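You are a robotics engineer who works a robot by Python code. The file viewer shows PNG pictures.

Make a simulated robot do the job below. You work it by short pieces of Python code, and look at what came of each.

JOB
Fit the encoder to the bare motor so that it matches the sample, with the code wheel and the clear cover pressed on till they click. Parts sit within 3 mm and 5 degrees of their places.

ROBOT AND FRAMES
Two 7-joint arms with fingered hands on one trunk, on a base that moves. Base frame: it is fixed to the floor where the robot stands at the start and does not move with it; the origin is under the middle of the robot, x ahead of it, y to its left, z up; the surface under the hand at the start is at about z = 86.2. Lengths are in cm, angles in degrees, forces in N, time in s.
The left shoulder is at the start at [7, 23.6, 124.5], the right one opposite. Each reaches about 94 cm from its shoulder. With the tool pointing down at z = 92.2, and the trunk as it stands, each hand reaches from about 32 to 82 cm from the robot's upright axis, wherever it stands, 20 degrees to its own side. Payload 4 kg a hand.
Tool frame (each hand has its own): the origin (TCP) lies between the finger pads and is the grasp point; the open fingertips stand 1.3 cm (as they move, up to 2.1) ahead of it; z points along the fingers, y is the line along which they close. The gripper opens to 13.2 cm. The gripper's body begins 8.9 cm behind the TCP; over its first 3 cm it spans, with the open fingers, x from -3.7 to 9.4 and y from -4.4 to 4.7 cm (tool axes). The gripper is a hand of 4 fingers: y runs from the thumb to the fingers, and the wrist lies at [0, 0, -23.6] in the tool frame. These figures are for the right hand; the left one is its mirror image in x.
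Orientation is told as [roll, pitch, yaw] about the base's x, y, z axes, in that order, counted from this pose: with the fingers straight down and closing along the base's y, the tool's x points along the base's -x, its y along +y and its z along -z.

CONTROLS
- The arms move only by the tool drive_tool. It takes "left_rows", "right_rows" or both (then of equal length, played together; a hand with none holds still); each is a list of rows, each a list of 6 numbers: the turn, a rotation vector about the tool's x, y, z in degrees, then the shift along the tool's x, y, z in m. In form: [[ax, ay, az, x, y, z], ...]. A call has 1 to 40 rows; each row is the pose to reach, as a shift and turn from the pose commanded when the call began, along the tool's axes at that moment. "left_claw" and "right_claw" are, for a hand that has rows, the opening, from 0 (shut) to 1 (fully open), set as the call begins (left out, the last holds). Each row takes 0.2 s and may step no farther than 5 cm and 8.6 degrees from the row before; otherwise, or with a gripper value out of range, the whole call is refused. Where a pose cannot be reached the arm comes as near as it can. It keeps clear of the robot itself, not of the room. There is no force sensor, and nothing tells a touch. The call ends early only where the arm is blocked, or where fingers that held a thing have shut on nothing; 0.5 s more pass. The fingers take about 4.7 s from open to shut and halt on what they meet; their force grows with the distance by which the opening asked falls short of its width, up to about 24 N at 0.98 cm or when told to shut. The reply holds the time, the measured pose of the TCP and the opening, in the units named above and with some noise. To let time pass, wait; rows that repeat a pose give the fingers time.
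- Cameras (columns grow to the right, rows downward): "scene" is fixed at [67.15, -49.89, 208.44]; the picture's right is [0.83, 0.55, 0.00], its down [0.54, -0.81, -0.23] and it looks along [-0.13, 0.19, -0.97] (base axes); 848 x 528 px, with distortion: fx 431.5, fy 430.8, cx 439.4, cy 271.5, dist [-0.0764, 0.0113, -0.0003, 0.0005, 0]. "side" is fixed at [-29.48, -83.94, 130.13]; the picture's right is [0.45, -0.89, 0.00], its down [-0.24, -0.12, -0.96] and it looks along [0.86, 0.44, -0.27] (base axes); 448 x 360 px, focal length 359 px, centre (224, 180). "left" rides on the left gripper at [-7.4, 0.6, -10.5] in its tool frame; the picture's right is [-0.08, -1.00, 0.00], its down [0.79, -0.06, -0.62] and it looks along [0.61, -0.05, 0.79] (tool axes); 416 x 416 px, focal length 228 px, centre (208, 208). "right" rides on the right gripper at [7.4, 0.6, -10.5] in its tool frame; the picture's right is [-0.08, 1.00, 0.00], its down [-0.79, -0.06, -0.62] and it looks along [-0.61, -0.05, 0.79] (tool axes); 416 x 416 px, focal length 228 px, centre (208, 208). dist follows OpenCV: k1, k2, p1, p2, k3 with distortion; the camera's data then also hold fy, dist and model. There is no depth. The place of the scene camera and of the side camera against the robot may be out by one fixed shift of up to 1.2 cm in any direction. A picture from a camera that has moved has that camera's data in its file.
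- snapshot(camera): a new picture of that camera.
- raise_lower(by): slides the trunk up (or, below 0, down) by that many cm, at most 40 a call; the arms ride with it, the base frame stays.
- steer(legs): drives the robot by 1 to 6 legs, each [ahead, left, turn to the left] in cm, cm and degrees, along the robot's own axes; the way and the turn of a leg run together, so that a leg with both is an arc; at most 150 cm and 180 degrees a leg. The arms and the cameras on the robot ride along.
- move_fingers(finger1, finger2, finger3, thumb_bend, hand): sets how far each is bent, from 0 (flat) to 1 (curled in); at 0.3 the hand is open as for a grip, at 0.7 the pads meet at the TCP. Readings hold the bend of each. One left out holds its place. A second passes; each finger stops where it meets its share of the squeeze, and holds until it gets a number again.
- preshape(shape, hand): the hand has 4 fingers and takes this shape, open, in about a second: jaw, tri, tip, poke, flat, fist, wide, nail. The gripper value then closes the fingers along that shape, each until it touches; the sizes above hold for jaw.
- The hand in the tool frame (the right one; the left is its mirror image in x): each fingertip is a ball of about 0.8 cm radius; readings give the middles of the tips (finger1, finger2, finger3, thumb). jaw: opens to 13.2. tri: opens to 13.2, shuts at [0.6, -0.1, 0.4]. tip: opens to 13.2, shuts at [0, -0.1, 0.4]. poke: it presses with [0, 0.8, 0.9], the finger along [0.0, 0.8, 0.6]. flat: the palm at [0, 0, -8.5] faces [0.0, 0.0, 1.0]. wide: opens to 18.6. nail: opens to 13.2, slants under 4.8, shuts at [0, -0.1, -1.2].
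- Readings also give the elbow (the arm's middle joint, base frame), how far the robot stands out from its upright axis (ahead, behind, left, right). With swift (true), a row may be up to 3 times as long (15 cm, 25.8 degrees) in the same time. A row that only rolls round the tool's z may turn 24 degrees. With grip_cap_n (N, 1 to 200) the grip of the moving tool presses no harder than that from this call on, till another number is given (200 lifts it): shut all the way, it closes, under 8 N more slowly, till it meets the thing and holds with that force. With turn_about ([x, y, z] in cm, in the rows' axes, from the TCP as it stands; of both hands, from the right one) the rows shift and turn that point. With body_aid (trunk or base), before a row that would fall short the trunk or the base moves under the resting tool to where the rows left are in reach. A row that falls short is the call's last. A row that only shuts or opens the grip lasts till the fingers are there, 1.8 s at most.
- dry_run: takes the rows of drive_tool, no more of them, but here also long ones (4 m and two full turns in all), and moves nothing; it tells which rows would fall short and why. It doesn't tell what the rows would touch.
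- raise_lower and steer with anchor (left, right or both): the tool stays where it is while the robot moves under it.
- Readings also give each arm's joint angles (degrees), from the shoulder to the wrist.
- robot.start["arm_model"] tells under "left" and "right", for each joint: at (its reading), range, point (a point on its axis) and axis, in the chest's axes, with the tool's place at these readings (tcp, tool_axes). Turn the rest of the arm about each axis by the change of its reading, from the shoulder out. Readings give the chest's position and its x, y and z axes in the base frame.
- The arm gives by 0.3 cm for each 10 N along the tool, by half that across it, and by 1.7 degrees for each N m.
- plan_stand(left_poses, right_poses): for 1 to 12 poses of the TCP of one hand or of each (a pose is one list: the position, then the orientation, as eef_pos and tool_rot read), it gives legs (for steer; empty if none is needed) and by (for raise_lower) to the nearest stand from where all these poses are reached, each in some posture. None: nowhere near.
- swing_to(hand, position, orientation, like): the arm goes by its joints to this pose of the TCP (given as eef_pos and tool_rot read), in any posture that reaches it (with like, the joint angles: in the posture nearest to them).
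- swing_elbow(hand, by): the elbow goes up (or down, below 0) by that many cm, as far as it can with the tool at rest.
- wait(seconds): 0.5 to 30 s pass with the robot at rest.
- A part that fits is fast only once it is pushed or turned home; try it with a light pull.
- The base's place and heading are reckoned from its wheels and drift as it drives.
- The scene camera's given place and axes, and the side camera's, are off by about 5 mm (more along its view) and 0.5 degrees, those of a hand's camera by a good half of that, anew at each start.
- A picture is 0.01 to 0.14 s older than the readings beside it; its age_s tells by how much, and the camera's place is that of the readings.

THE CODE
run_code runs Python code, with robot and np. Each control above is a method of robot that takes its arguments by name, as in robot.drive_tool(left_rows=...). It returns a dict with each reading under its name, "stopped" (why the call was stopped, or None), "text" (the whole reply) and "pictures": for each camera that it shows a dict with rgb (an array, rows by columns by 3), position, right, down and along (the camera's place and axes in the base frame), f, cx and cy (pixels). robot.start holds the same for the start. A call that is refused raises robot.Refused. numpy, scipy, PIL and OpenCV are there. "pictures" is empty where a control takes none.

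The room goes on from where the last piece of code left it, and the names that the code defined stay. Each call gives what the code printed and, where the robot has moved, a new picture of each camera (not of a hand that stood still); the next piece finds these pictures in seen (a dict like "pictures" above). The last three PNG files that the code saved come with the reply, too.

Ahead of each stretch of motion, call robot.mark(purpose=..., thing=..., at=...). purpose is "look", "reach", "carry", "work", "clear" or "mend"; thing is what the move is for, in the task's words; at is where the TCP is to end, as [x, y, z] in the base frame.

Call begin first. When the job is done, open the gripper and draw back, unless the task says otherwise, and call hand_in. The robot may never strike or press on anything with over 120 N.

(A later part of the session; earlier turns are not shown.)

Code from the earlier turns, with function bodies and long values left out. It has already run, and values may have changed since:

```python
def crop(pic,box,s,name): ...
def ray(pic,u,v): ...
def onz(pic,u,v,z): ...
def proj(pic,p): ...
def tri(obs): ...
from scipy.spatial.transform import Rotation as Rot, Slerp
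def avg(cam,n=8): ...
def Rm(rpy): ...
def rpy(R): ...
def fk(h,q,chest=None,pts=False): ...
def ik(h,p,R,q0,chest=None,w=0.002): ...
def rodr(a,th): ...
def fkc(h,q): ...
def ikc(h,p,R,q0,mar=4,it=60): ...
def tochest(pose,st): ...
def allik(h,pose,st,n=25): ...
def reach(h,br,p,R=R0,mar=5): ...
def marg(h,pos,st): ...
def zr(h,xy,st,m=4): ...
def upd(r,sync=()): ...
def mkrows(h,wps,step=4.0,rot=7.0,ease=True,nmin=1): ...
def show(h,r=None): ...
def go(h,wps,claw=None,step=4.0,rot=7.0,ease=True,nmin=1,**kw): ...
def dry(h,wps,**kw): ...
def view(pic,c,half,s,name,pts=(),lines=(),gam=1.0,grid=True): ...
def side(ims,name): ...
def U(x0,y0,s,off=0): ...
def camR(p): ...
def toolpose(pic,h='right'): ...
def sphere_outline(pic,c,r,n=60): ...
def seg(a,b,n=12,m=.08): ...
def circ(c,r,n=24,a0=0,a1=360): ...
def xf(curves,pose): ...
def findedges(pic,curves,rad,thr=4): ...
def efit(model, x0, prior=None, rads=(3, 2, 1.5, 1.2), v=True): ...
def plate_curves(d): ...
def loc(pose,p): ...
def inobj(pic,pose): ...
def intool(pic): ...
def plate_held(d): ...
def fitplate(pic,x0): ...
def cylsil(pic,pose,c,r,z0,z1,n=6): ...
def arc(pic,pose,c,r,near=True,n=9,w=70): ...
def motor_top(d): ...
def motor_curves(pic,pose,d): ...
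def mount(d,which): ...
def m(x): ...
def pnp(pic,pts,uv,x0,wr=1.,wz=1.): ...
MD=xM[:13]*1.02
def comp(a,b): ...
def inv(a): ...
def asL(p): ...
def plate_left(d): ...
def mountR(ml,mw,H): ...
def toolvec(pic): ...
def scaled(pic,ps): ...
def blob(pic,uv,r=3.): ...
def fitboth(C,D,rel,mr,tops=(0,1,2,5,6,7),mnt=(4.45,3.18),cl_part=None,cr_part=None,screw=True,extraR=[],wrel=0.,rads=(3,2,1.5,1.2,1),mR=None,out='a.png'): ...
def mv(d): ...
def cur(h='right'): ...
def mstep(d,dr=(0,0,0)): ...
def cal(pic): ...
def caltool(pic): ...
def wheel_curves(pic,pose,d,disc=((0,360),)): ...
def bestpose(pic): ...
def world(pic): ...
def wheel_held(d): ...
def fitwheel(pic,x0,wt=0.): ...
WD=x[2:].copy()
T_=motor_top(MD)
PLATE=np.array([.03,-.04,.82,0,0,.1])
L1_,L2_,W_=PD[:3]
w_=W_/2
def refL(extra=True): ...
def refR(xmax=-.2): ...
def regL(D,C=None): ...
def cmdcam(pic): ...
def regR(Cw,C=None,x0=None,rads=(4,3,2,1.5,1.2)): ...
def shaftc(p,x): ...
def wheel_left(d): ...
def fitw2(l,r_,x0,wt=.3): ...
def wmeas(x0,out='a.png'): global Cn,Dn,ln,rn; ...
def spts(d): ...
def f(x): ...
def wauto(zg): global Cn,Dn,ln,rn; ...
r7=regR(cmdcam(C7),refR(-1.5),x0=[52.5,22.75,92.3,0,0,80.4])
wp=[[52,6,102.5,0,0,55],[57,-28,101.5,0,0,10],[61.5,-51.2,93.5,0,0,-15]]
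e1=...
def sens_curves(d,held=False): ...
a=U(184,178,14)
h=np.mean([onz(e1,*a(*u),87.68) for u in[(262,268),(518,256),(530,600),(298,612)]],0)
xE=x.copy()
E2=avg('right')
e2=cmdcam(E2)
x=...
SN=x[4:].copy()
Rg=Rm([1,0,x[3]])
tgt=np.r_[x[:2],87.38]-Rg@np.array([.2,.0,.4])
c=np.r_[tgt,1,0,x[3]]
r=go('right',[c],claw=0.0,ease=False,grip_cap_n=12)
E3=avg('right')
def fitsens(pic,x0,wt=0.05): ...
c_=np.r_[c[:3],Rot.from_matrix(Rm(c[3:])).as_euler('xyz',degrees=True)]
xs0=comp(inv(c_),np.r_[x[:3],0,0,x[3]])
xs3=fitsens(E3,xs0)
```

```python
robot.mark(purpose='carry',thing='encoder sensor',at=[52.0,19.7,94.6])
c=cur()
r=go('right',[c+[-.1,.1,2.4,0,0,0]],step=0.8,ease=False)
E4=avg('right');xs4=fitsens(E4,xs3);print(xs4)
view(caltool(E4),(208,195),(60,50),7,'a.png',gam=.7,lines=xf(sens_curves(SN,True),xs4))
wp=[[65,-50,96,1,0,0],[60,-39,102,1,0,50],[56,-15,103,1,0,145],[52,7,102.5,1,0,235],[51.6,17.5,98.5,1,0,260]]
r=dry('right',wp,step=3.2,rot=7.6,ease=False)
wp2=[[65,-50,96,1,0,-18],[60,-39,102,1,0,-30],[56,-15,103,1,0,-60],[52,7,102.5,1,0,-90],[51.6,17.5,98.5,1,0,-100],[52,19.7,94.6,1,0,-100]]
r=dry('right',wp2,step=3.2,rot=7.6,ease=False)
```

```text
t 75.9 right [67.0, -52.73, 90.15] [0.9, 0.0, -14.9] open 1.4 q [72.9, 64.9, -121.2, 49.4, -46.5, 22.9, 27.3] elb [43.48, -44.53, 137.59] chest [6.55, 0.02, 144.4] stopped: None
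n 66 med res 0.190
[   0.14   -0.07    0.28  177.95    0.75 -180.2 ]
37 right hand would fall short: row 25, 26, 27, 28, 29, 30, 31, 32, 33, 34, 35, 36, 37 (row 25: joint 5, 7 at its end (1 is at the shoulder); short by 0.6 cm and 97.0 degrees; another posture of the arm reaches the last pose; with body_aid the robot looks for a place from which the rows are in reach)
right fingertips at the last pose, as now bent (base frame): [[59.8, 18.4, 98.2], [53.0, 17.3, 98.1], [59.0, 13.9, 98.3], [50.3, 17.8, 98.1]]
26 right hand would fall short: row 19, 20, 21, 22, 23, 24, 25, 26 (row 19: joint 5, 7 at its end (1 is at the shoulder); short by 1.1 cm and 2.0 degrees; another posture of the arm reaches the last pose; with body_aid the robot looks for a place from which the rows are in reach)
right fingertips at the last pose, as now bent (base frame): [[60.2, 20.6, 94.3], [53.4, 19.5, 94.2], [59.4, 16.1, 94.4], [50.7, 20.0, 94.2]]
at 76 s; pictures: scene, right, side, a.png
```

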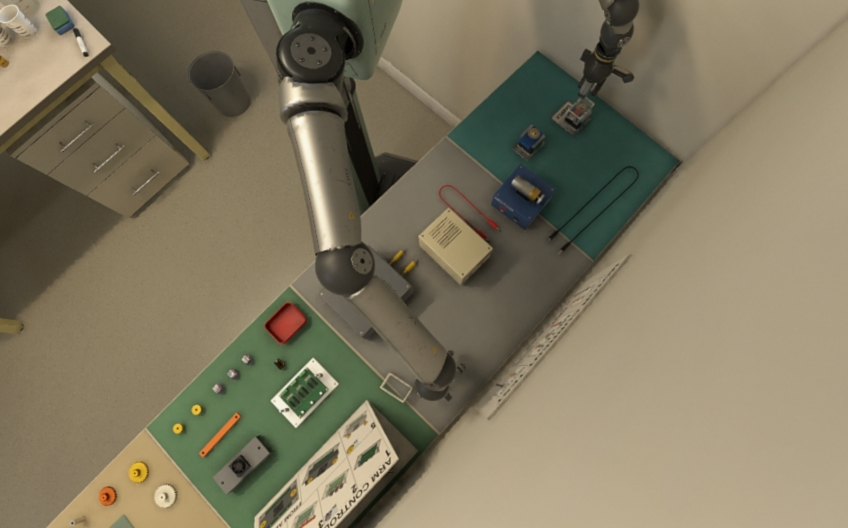

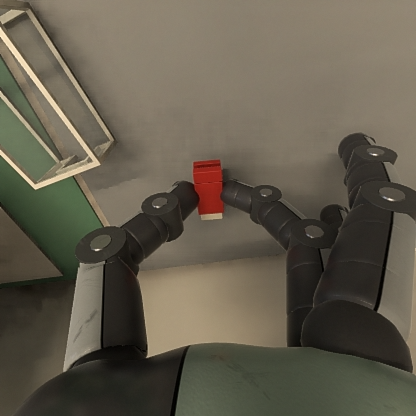

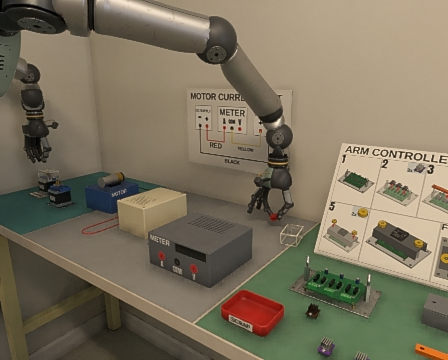

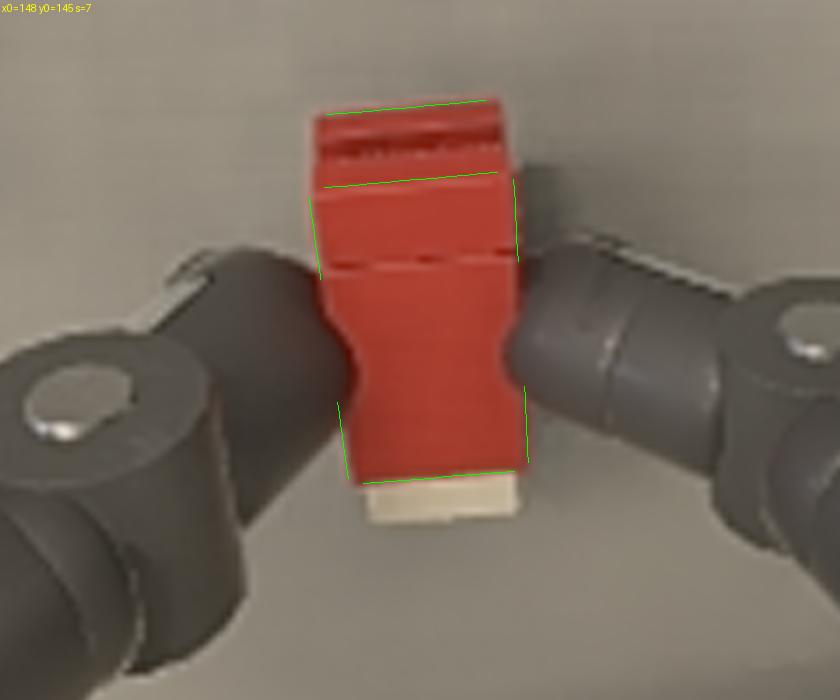

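```python
_mk=mkrows
def mkrows(h,wps,step=4.0,rot=7.0,ease=True,nmin=1):
    rows,w=_mk(h,wps,step,rot,ease,nmin);pv=np.zeros(3)
    for row in rows:
        v=np.array(row[:3]);n=np.linalg.norm(v)
        if n>1:
            v2=v*(n-360)/n
            if np.linalg.norm(v2-pv)<np.linalg.norm(v-pv):v=v2
        row[:3]=map(float,v);pv=v
    return rows,w
wp=[[65,-50,96,1,0,0],[60,-39,102,1,0,50],[56,-15,103,1,0,145],[52,7,102.5,1,0,235],[51.6,17.5,98.5,1,0,260]]
r=dry('right',wp+[[51.9,19,94.4,1,0,260]],step=3.2,rot=7.6,ease=False)
print(np.array(mkrows('right',wp,step=3.2,rot=7.6,ease=False)[0])[[0,1,22,23,24,25,-1]])
```

```text
38 every row is in reach
right fingertips at the last pose, as now bent (base frame): [[60.1, 19.9, 94.1], [53.3, 18.8, 94.0], [59.3, 15.4, 94.2], [50.6, 19.3, 94.0]]
[[   0.      0.12   -6.88    0.01    0.01   -0.03]
 [   0.      0.24  -13.92    0.02    0.02   -0.06]
 [   0.      2.99 -171.52    0.22    0.36   -0.12]
 [   0.      3.13 -179.1     0.22    0.38   -0.12]
 [   0.      3.26 -186.69    0.23    0.4    -0.12]
 [  -0.      3.39 -194.3     0.24    0.41   -0.12]
 [  -0.      4.8  -274.83    0.33    0.64   -0.07]]
at 76 s; pictures: scene, side
```

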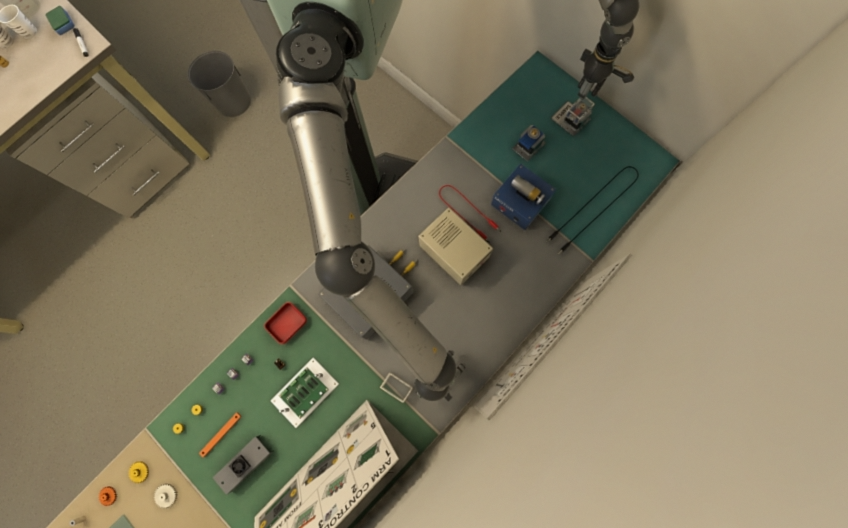

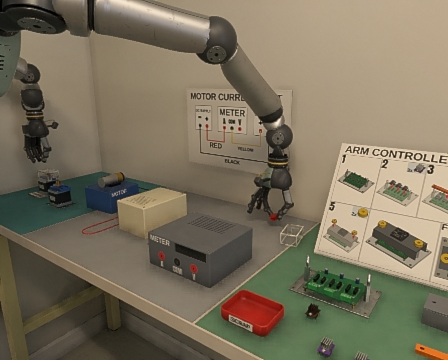

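```python
wp=[[65,-50,96,1,0,0],[60,-39,102,1,0,50],[56,-15,103,1,0,145],[52,7,102.5,1,0,232],[51.7,16.5,99.5,1.3,0,256],[51.8,18.4,96.8,1.5,0,260]]
r=go('right',wp,step=3.2,rot=7.4,ease=False)
F1=avg('right');G1=avg('left');xs5=fitsens(F1,xs4);print(xs5)
rails=[seg([-4.4,s*y,1.12],[-2.2,s*y,1.12],12) for s in(1,-1) for y in(.865,1.13)]
side([view(cmdcam(F1),(208,135),(65,95),4.5,None,gam=.7,lines=xf(rails+T_+[circ([0,0,1.6],1.84)],np.array([52.52,22.78,92.2,0,0,80.2]))),view(G1,(360,215),(56,60),7,None,gam=.7)],'a.png')
```

```text
t 84.7 right [51.89, 18.48, 96.85] [1.6, 0.0, -100.2] open 1.4 q [92.3, -4.8, -125.2, 82.3, -55.8, 5.0, -154.7] elb [50.71, -5.22, 143.92] chest [6.67, 0.47, 144.41] stopped: None
n 60 med res 0.119
[  -0.36   -0.07    0.97  176.36    4.98 -179.53]
at 85 s; pictures: scene, right, side, a.png
```

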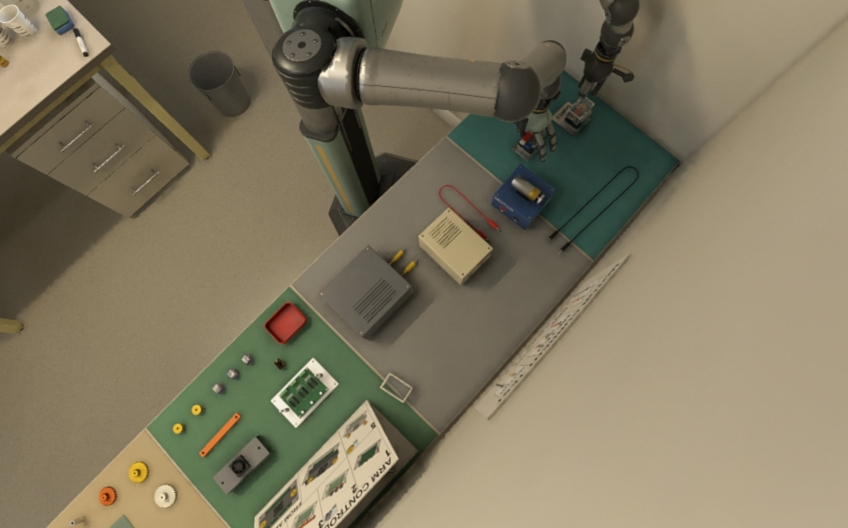

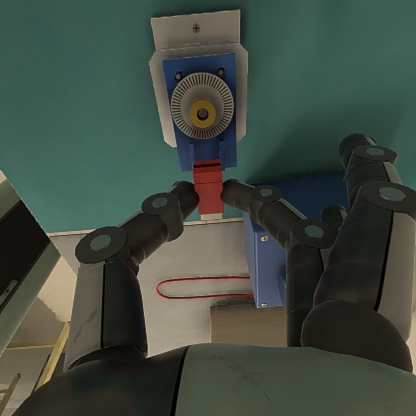

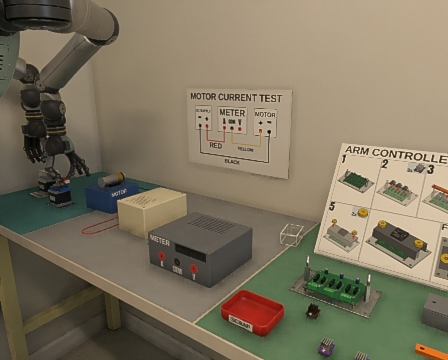

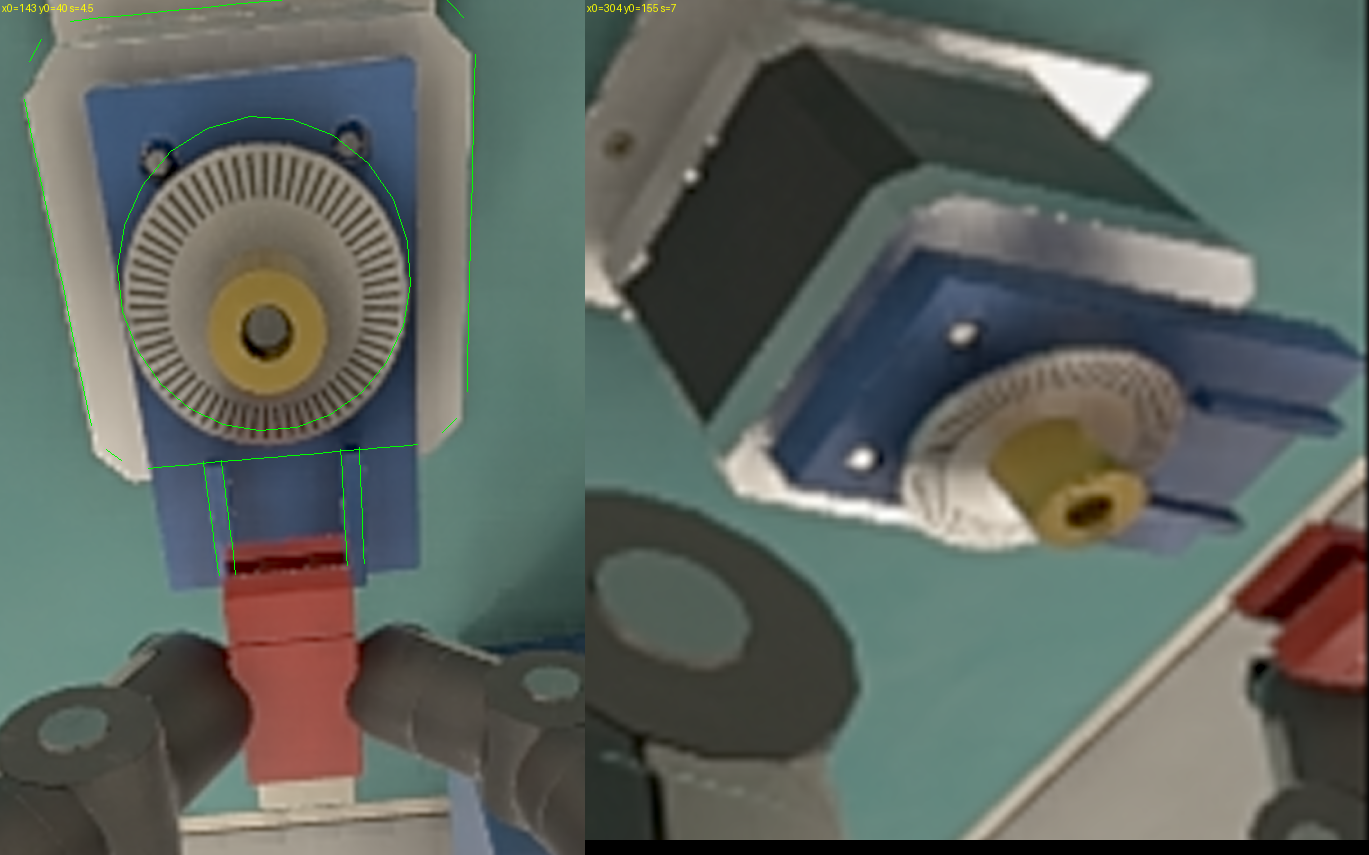

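```python
def refR2():
    return [seg([4.53,-3.19,-5.6],[4.53,3.19,-5.6],16)]+[seg([4.53,s*3.19,-5.6],[2.8,s*3.19,-5.6],8) for s in(1,-1)]+[T_[2],T_[6],T_[3],T_[5]]+xf([seg([L1_,s*w_,0],[1.3,s*w_,0],6) for s in(1,-1)]+[seg([-1.5,s*w_,0],[-3.5,s*w_,0],10) for s in(1,-1)]+[seg([L1_,-w_,-.82],[L1_,w_,-.82],16)],PLATE)+[circ([-.01,0,2.79],WD[0],20,60,300),circ([-.01,0,1.6],WD[2],12,-35,35)]
f1=regR(cmdcam(F1),refR2(),x0=[52.55,22.5,92.0,0,0,80.2]);g1=regL(G1)
side([view(E4,(208,190),(30,36),10,None,gam=.7),view(F1,(208,190),(30,36),10,None,gam=.7)],'a.png')
side([view(f1,(208,115),(65,110),4,None,gam=.7,lines=refR2()+xf(rails,PLATE-[0,0,.82,0,0,0])),view(g1,(393,230),(23,28),16,None,gam=.7)],'b.png')
```

```text
n 151 med res 0.196
motor in cmd frame [52.44 22.51 92.06  0.56 -0.01 79.98]
at 85 s; pictures: a.png, b.png
```

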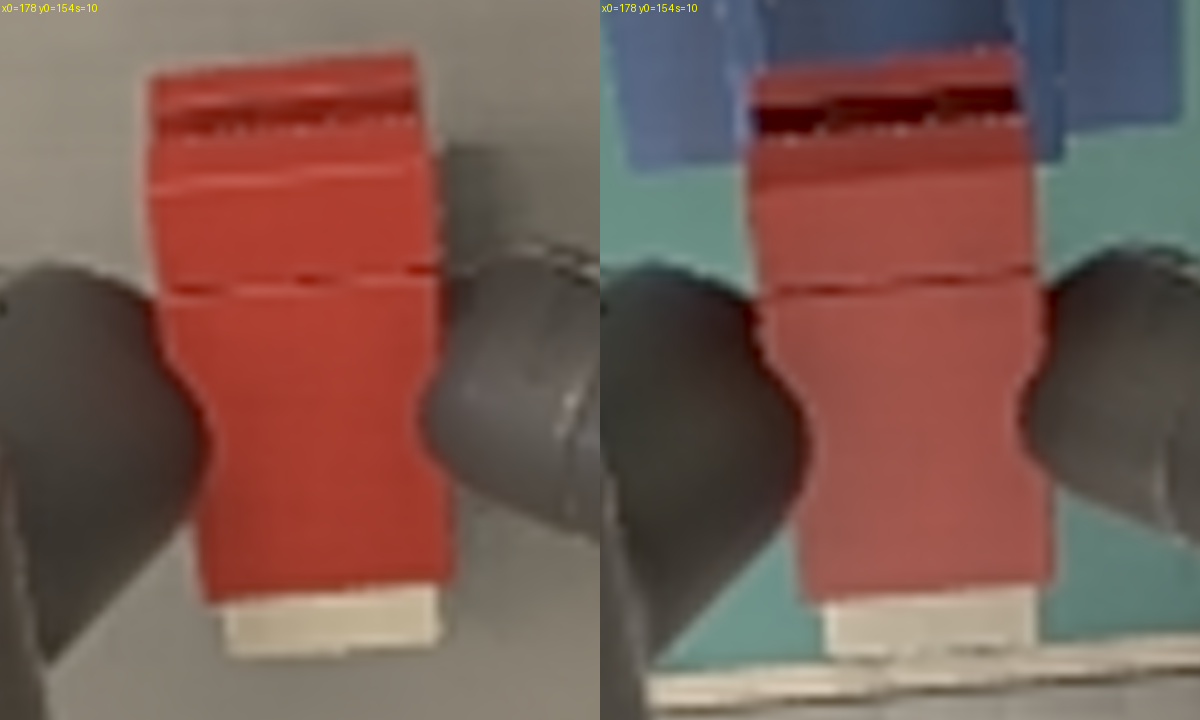

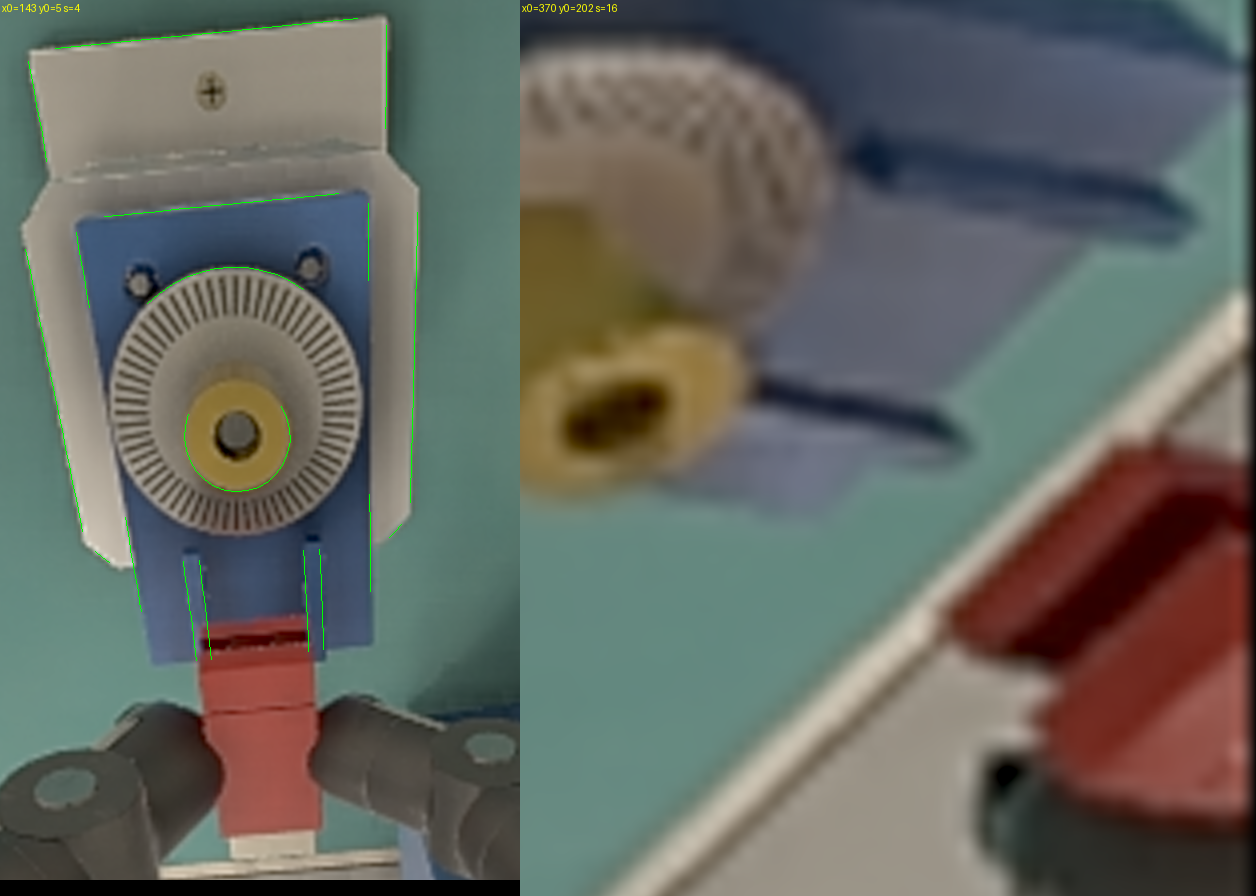

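```python
a=U(178,154,10,600);b=U(370,202,16,520)
for n,p,q in [('bot+',(751,73),(940,622)),('bot-',(1015,48),(1118,443)),('low+',(751,106),(980,660)),('up+',(750,138),(1032,722)),('top+',(746,192),(1095,795))]:
    print(n,tri([(f1,*a(*p)),(g1,*b(*q))]))
def toolin(picobj):
    q=caltool(picobj);Rt=camR(picobj)@camR(q).T;return np.r_[picobj['position']-Rt@q['position'],Rot.from_matrix(Rt).as_euler('xyz',degrees=True)]
XS=np.array([.15,-.07,.27,178.6,.3,-180.25])
ps=comp(toolin(f1),XS);print(toolin(f1),ps)
corn=np.array([[-1.5,-.81,-1.3],[-1.5,.81,-1.3],[-1.5,-.81,0],[1.5,0,-1.3]]);print(xf([corn],ps)[0])
def railfit(p,x1=-3.7):
    def m(x): return [(p,xf([seg([x1,s*y,.3],[-2.3,s*y,.3],12) for s in(1,-1) for y in(x[2],x[3])]+[seg([-4.3,s*x[4],0],[-1.2,s*x[4],0],20) for s in(1,-1)]+[seg([1.2,s*x[4],0],[2.3,s*x[4],0],10) for s in(1,-1)],np.array([0,x[0],.82,0,0,x[1]])))]
    return efit(m,[-.04,.1,.865,1.13,2.],rads=(1.2,1))
print(railfit(f1),railfit(r7,-4.3))
```

```text
bot+ (array([-2.48,  0.76,  3.27]), [np.float64(0.030633313609138225), np.float64(0.03063331360913593)])
bot- (array([-2.44, -0.78,  3.28]), [np.float64(0.0020608016275987383), np.float64(0.0020608016275991043)])
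low+ (array([-2.54,  0.76,  3.57]), [np.float64(0.027456335729512536), np.float64(0.027456335729511772)])
up+ (array([-2.48,  0.75,  4.09]), [np.float64(0.03037918890601108), np.float64(0.030379188906011666)])
top+ (array([-2.52,  0.78,  4.61]), [np.float64(0.021191784923146956), np.float64(0.02119178492314512)])
[ -4.16  -0.04   4.74 177.94   0.01   0.02] [  -4.01    0.02    4.47    0.66   -0.32 -179.74]
[[-2.52  0.82  3.15]
 [-2.51 -0.8   3.17]
 [-2.51  0.83  4.45]
 [-5.52 -0.    3.18]]
n 99 med res 0.157
n 107 med res 0.106
[-0.05  0.18  0.88  1.18  2.  ] [-0.06 -0.23  0.86  1.15  1.99]
at 85 s; pictures: none, as the robot has not moved
```

```python
def sens_left(d):
    l,w,h=d[0]/2,d[1]/2,d[2]
    return [seg([-l,-w,-h],[-l,w,-h],12),seg([-l,-w,0],[-l,w,0],12),seg([-l,w,-h],[-.5,w,-h],6),seg([-l,-w,0],[-.7,-w,0],6)]
def smeas(dz=0.,dxy=(0,0)):
    global Cn,Dn,ln,rn,ps
    Cn=avg('right');Dn=avg('left');ln=regL(Dn,refL(False)+[T_[5]]);rn=regR(cmdcam(Cn),refR2b(),x0=[52.44+dxy[0],22.51+dxy[1],92.06+dz,0.3,0,80.0])
    ps=comp(toolin(rn),XS);print('sensor',ps,'front bottom',xf([np.array([[-1.5,0,-1.3]])],ps)[0],'cmd',cur())
    side([view(rn,(208,165),(45,65),7,None,gam=.7,lines=refR2b()+xf(sens_curves(SN,True),ps)),view(ln,(375,215),(41,45),10,None,gam=.7,lines=xf(sens_left(SN),ps))],'a.png')
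def refR2b():
    return [seg([4.53,-3.19,-5.6],[4.53,3.19,-5.6],16)]+[seg([4.53,s*3.19,-5.6],[3.2,s*3.19,-5.6],8) for s in(1,-1)]+[seg([2.3,s*MD[0],0],[-1.5,s*MD[0],0],16) for s in(1,-1)]+xf([seg([L1_,s*w_,0],[1.0,s*w_,0],8) for s in(1,-1)]+[seg([L1_,-w_,-.82],[L1_,w_,-.82],16)],PLATE)+[circ([-.01,0,2.79],WD[0],20,60,300),circ([-.01,0,1.6],WD[2],12,-35,35)]
r=go('right',[mstep([.33,-.05,-1.85],[.3,0,0])],step=0.6)
smeas()
```

```text
t 86.0 right [52.18, 18.74, 94.93] [1.6, 0.0, -100.2] open 1.41 q [90.1, -5.9, -126.6, 79.2, -54.6, 4.7, -156.0] elb [51.13, -4.52, 142.59] chest [6.67, 0.49, 144.41] stopped: None
n 127 med res 0.203
motor in cmd frame [52.32 22.61 92.11  0.74 -0.15 80.09]
sensor [  -3.75   -0.16    2.58    0.54   -0.46 -179.85] front bottom [[-2.26 -0.17  1.27]] cmd [ 51.91  18.72  94.95   1.2    0.   260.  ]
at 86 s; pictures: scene, right, side, a.png
```

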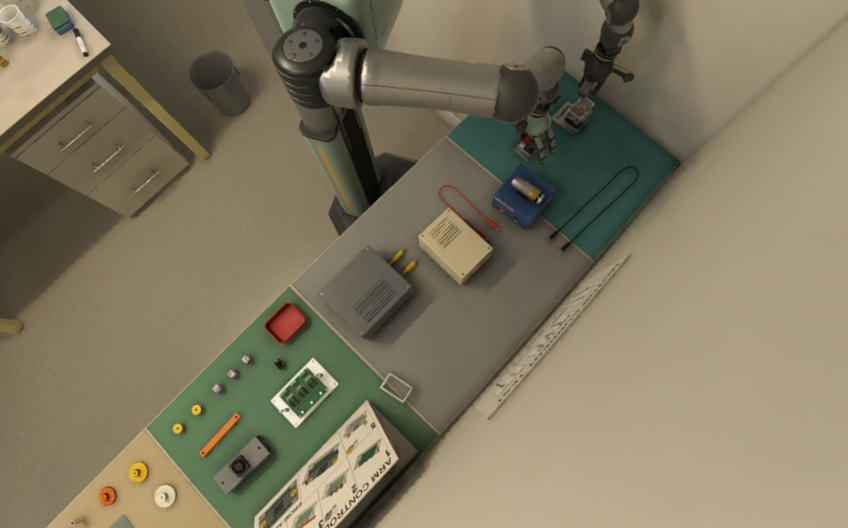

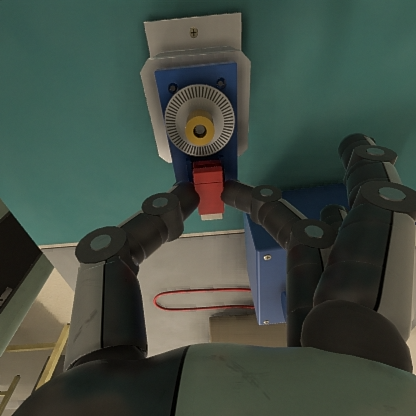

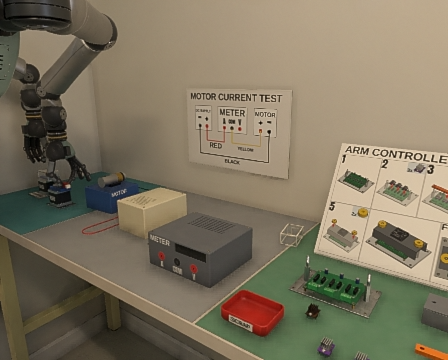

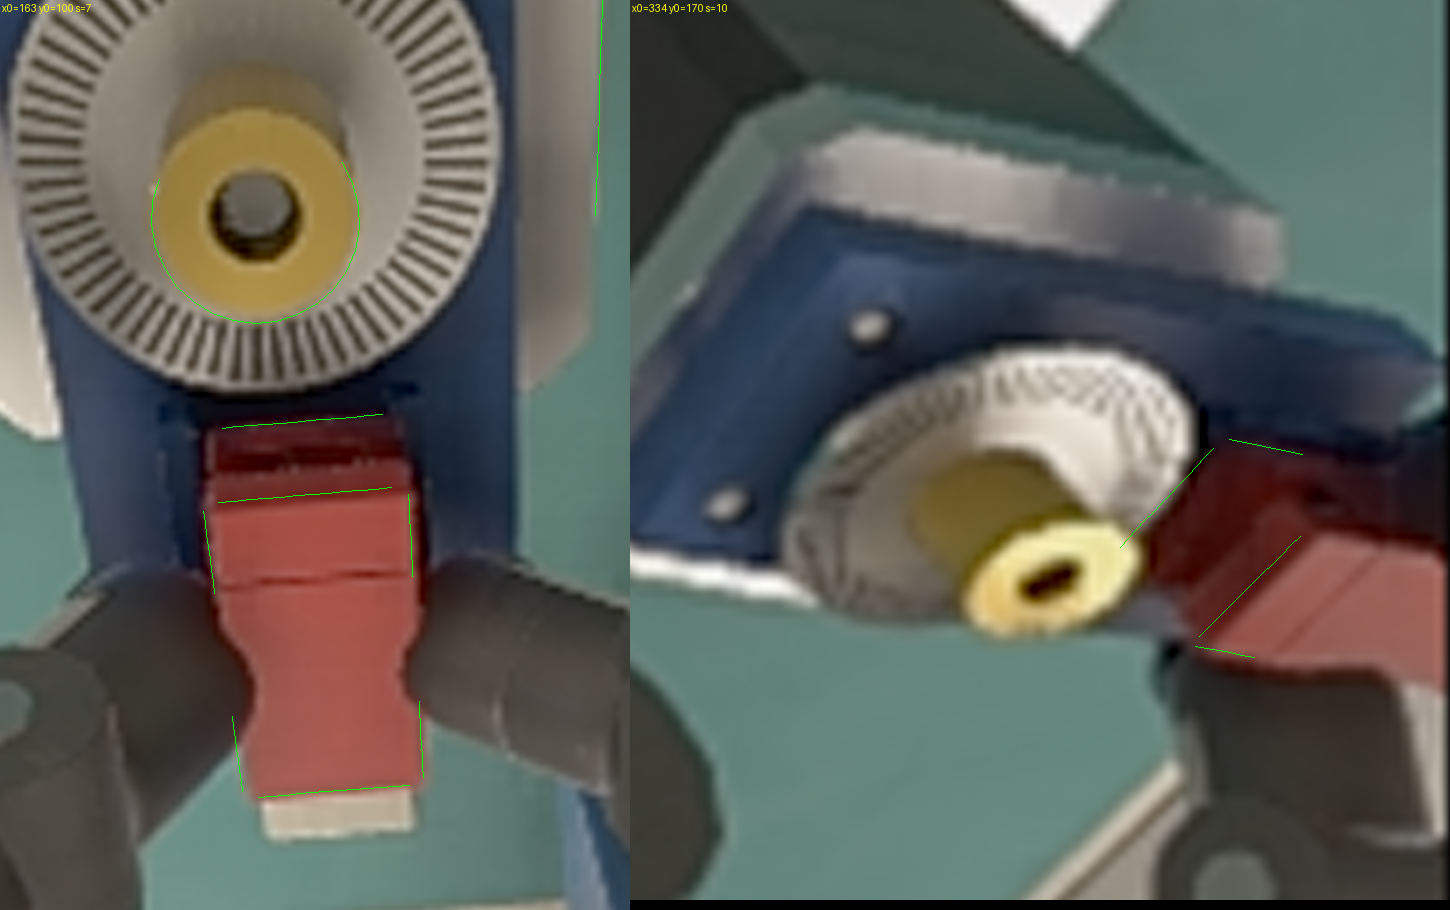

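```python
XS[1]=-.05
r=go('right',[mstep([.05,.14,-.15],[-.3,0,0])],step=0.1)
smeas()
view(rn,(208,165),(45,22),14,'b.png',gam=.45,lines=xf(rails,np.array([0,-.05,0,0,0,0])))
```

```text
t 86.9 right [51.93, 18.91, 94.59] [1.6, -0.1, -100.2] open 1.41 q [89.8, -6.3, -126.7, 78.8, -54.5, 4.6, -155.9] elb [50.52, -4.49, 142.27] chest [6.66, 0.48, 144.4] stopped: None
n 124 med res 0.188
motor in cmd frame [52.45 22.52 92.2   0.32 -0.1  80.13]
sensor [  -3.64    0.08    2.33    0.42   -0.41 -179.89] front bottom [[-2.15  0.07  1.02]] cmd [ 51.78  18.79  94.8    1.5    0.   260.  ]
at 87 s; pictures: scene, side, a.png, b.png
```

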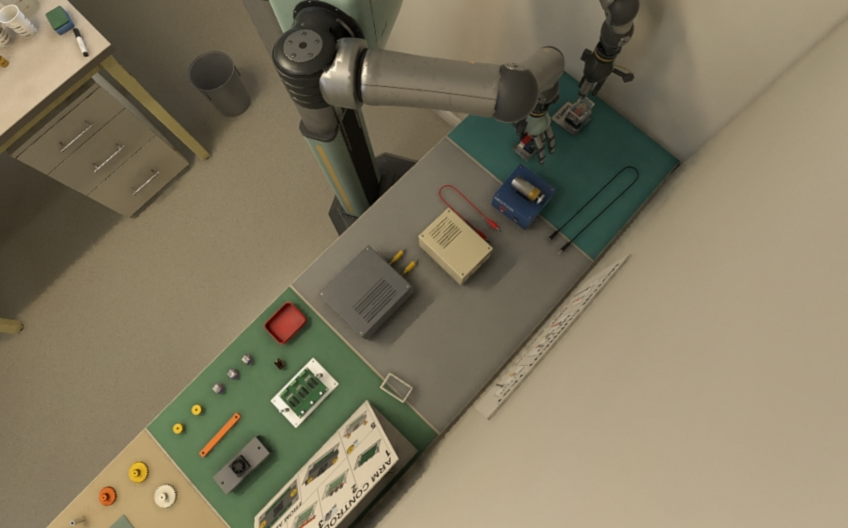

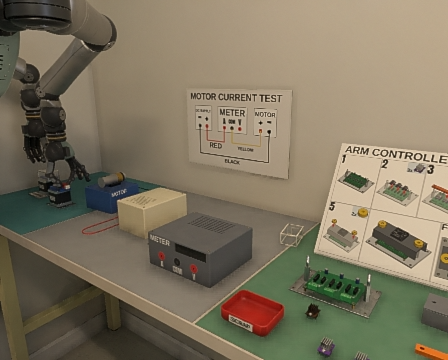

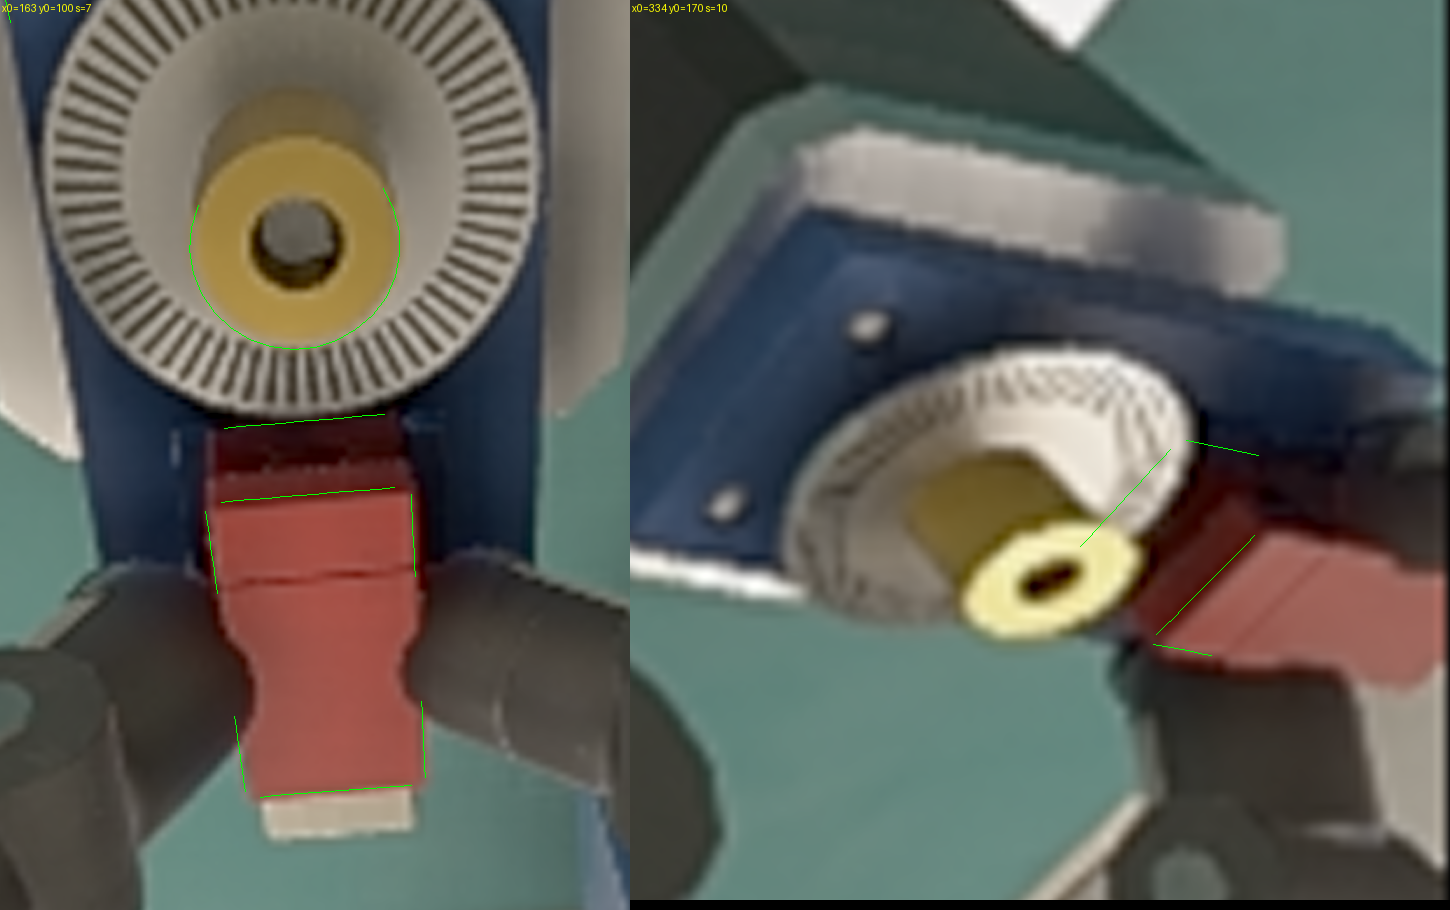

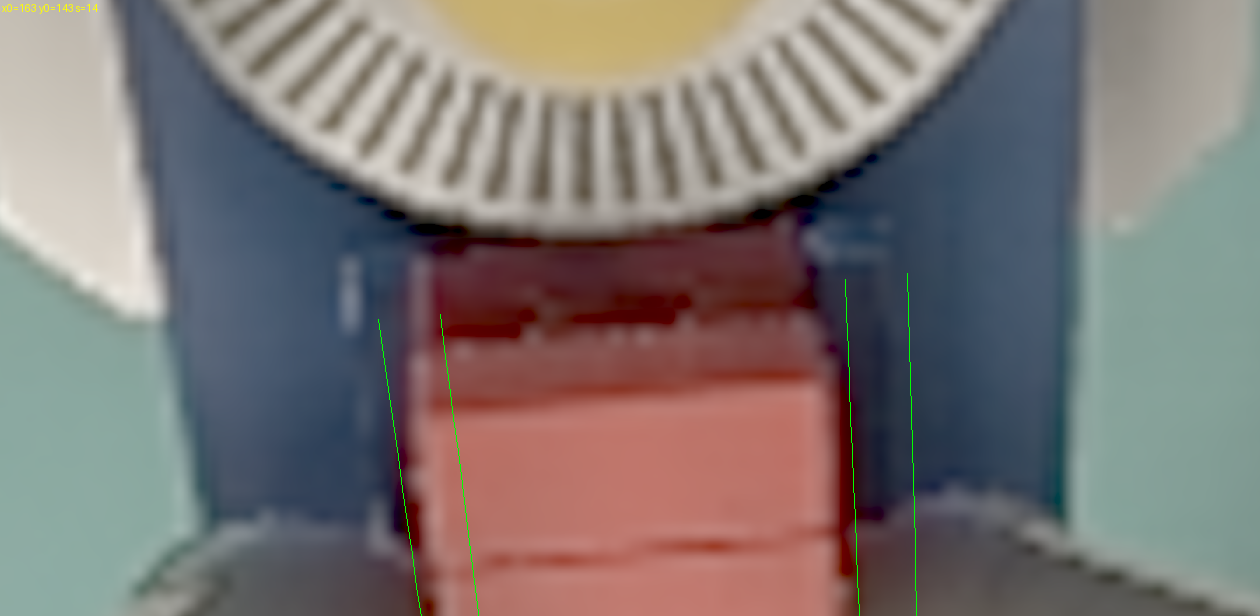

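```python
def platefit(p):
    return efit(lambda x:[(p,xf([seg([-3.2,s*x[2],0],[-1.2,s*x[2],0],20) for s in(1,-1)]+[seg([1.2,s*x[2],0],[2.3,s*x[2],0],10) for s in(1,-1)],np.array([0,x[0],.82,0,0,x[1]])))],[-.04,.1,2.],rads=(2.5,1.5,1))
print('plate',platefit(rn))
r=go('right',[mstep([0,-.04,-.2])],step=0.07,ease=False)
smeas();print('plate',platefit(rn))
view(rn,(208,165),(45,22),14,'b.png',gam=.45)
```

```text
n 60 med res 0.094
plate [ 0.   -0.94  2.  ]
t 87.7 right [52.01, 18.79, 94.62] [1.6, 0.0, -100.2] open 1.41 q [89.7, -6.2, -126.8, 78.8, -54.4, 4.6, -156.0] elb [50.31, -4.05, 142.45] chest [6.66, 0.47, 144.41] stopped: None
n 128 med res 0.207
motor in cmd frame [52.37 22.63 92.13  0.23  0.06 80.38]
sensor [ -3.74  -0.05   2.19   0.33  -0.24 179.86] front bottom [[-2.24 -0.06  0.89]] cmd [ 51.82  18.78  94.6    1.5    0.   260.  ]
n 60 med res 0.104
plate [-0.02 -0.02  2.01]
at 88 s; pictures: scene, side, a.png, b.png
```

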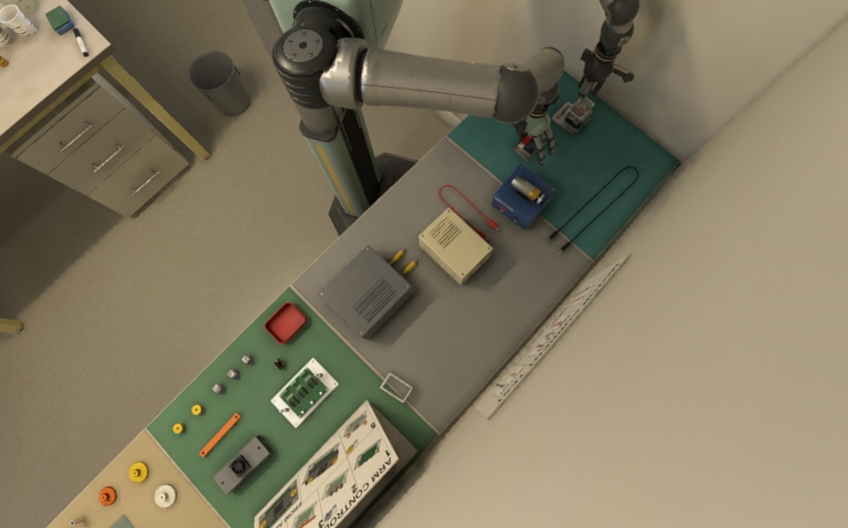

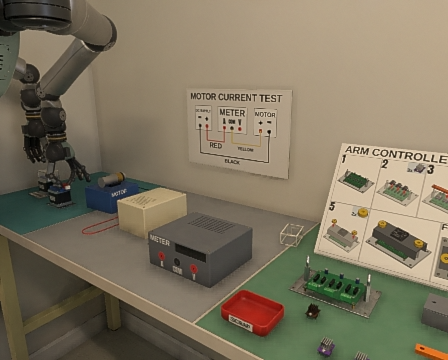

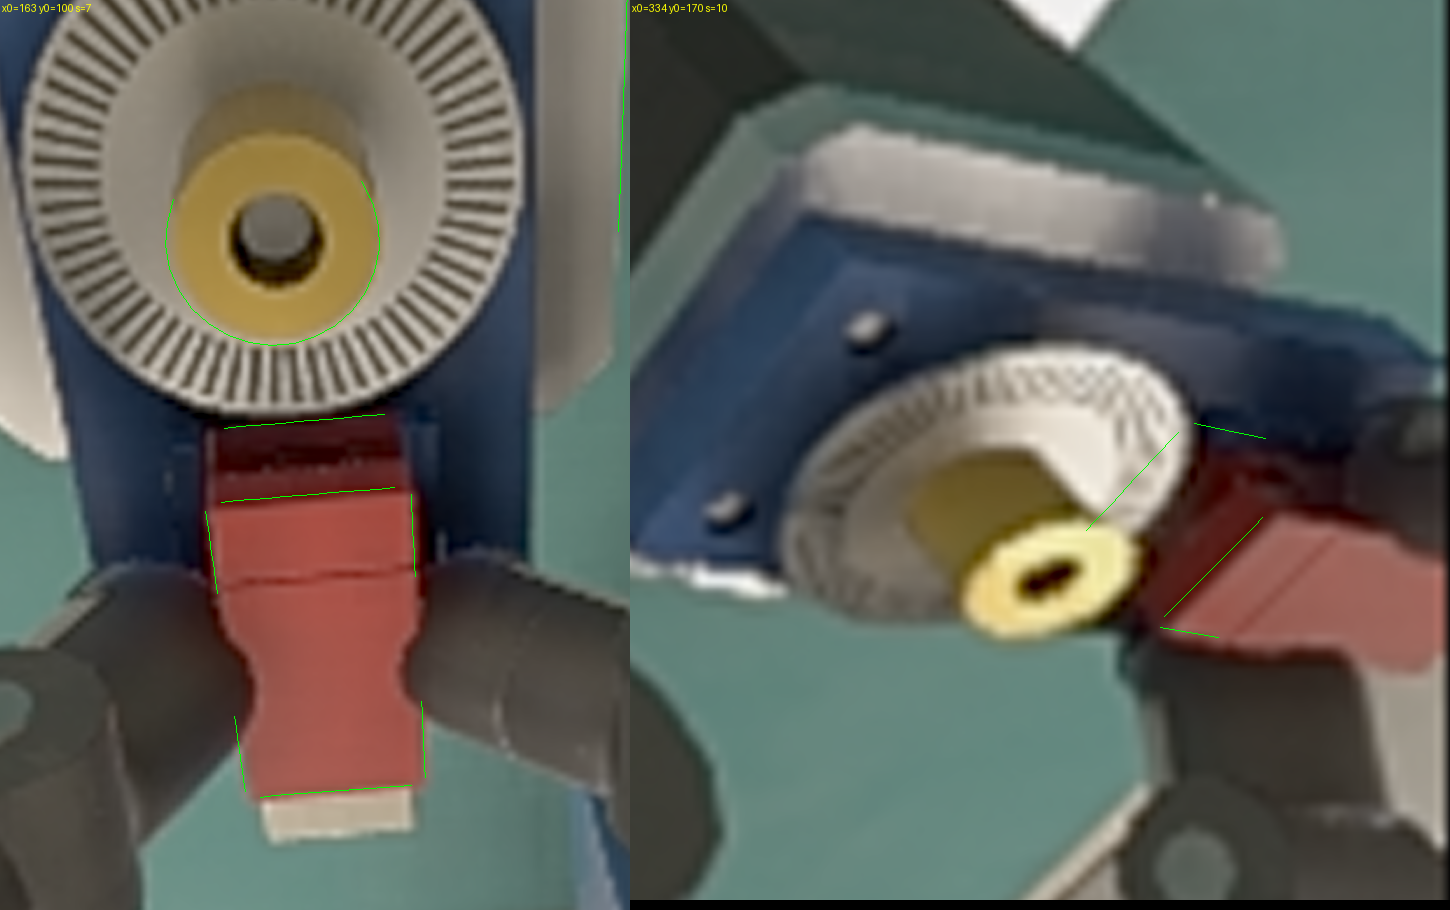

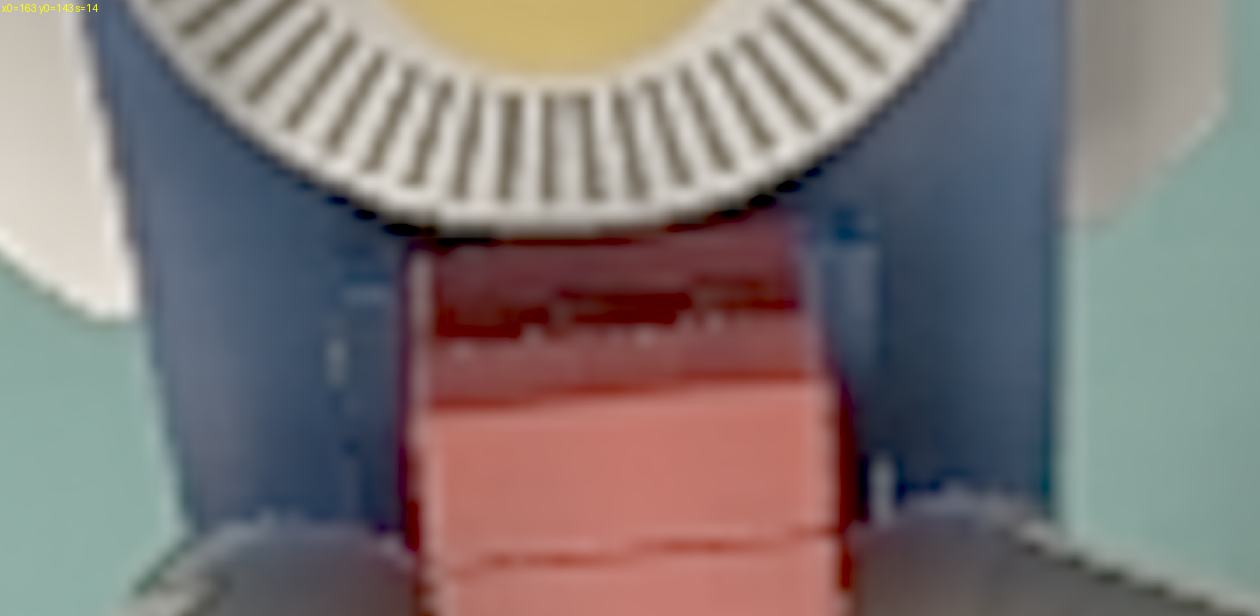

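```python
robot.mark(purpose='work',thing='encoder sensor',at=[52.0,19.7,94.6])
r=go('right',[mstep([.15,.01,.04]),mstep([.55,.02,.04])],step=0.14,ease=False)
smeas();print('plate',platefit(rn))
```

```text
t 88.8 right [51.97, 19.29, 94.68] [1.7, 0.0, -100.2] open 1.41 q [89.5, -7.0, -126.8, 77.6, -54.5, 5.1, -156.2] elb [50.46, -4.34, 142.5] chest [6.65, 0.47, 144.41] stopped: None
n 116 med res 0.222
motor in cmd frame [52.37 22.66 92.13  0.31 -0.05 80.29]
sensor [ -3.21  -0.04   2.25   0.41  -0.36 179.95] front bottom [[-1.72 -0.05  0.94]] cmd [ 51.89  19.33  94.64   1.5    0.   260.  ]
n 60 med res 0.050
plate [-0.01 -0.14  2.  ]
at 89 s; pictures: scene, right, side, a.png
```

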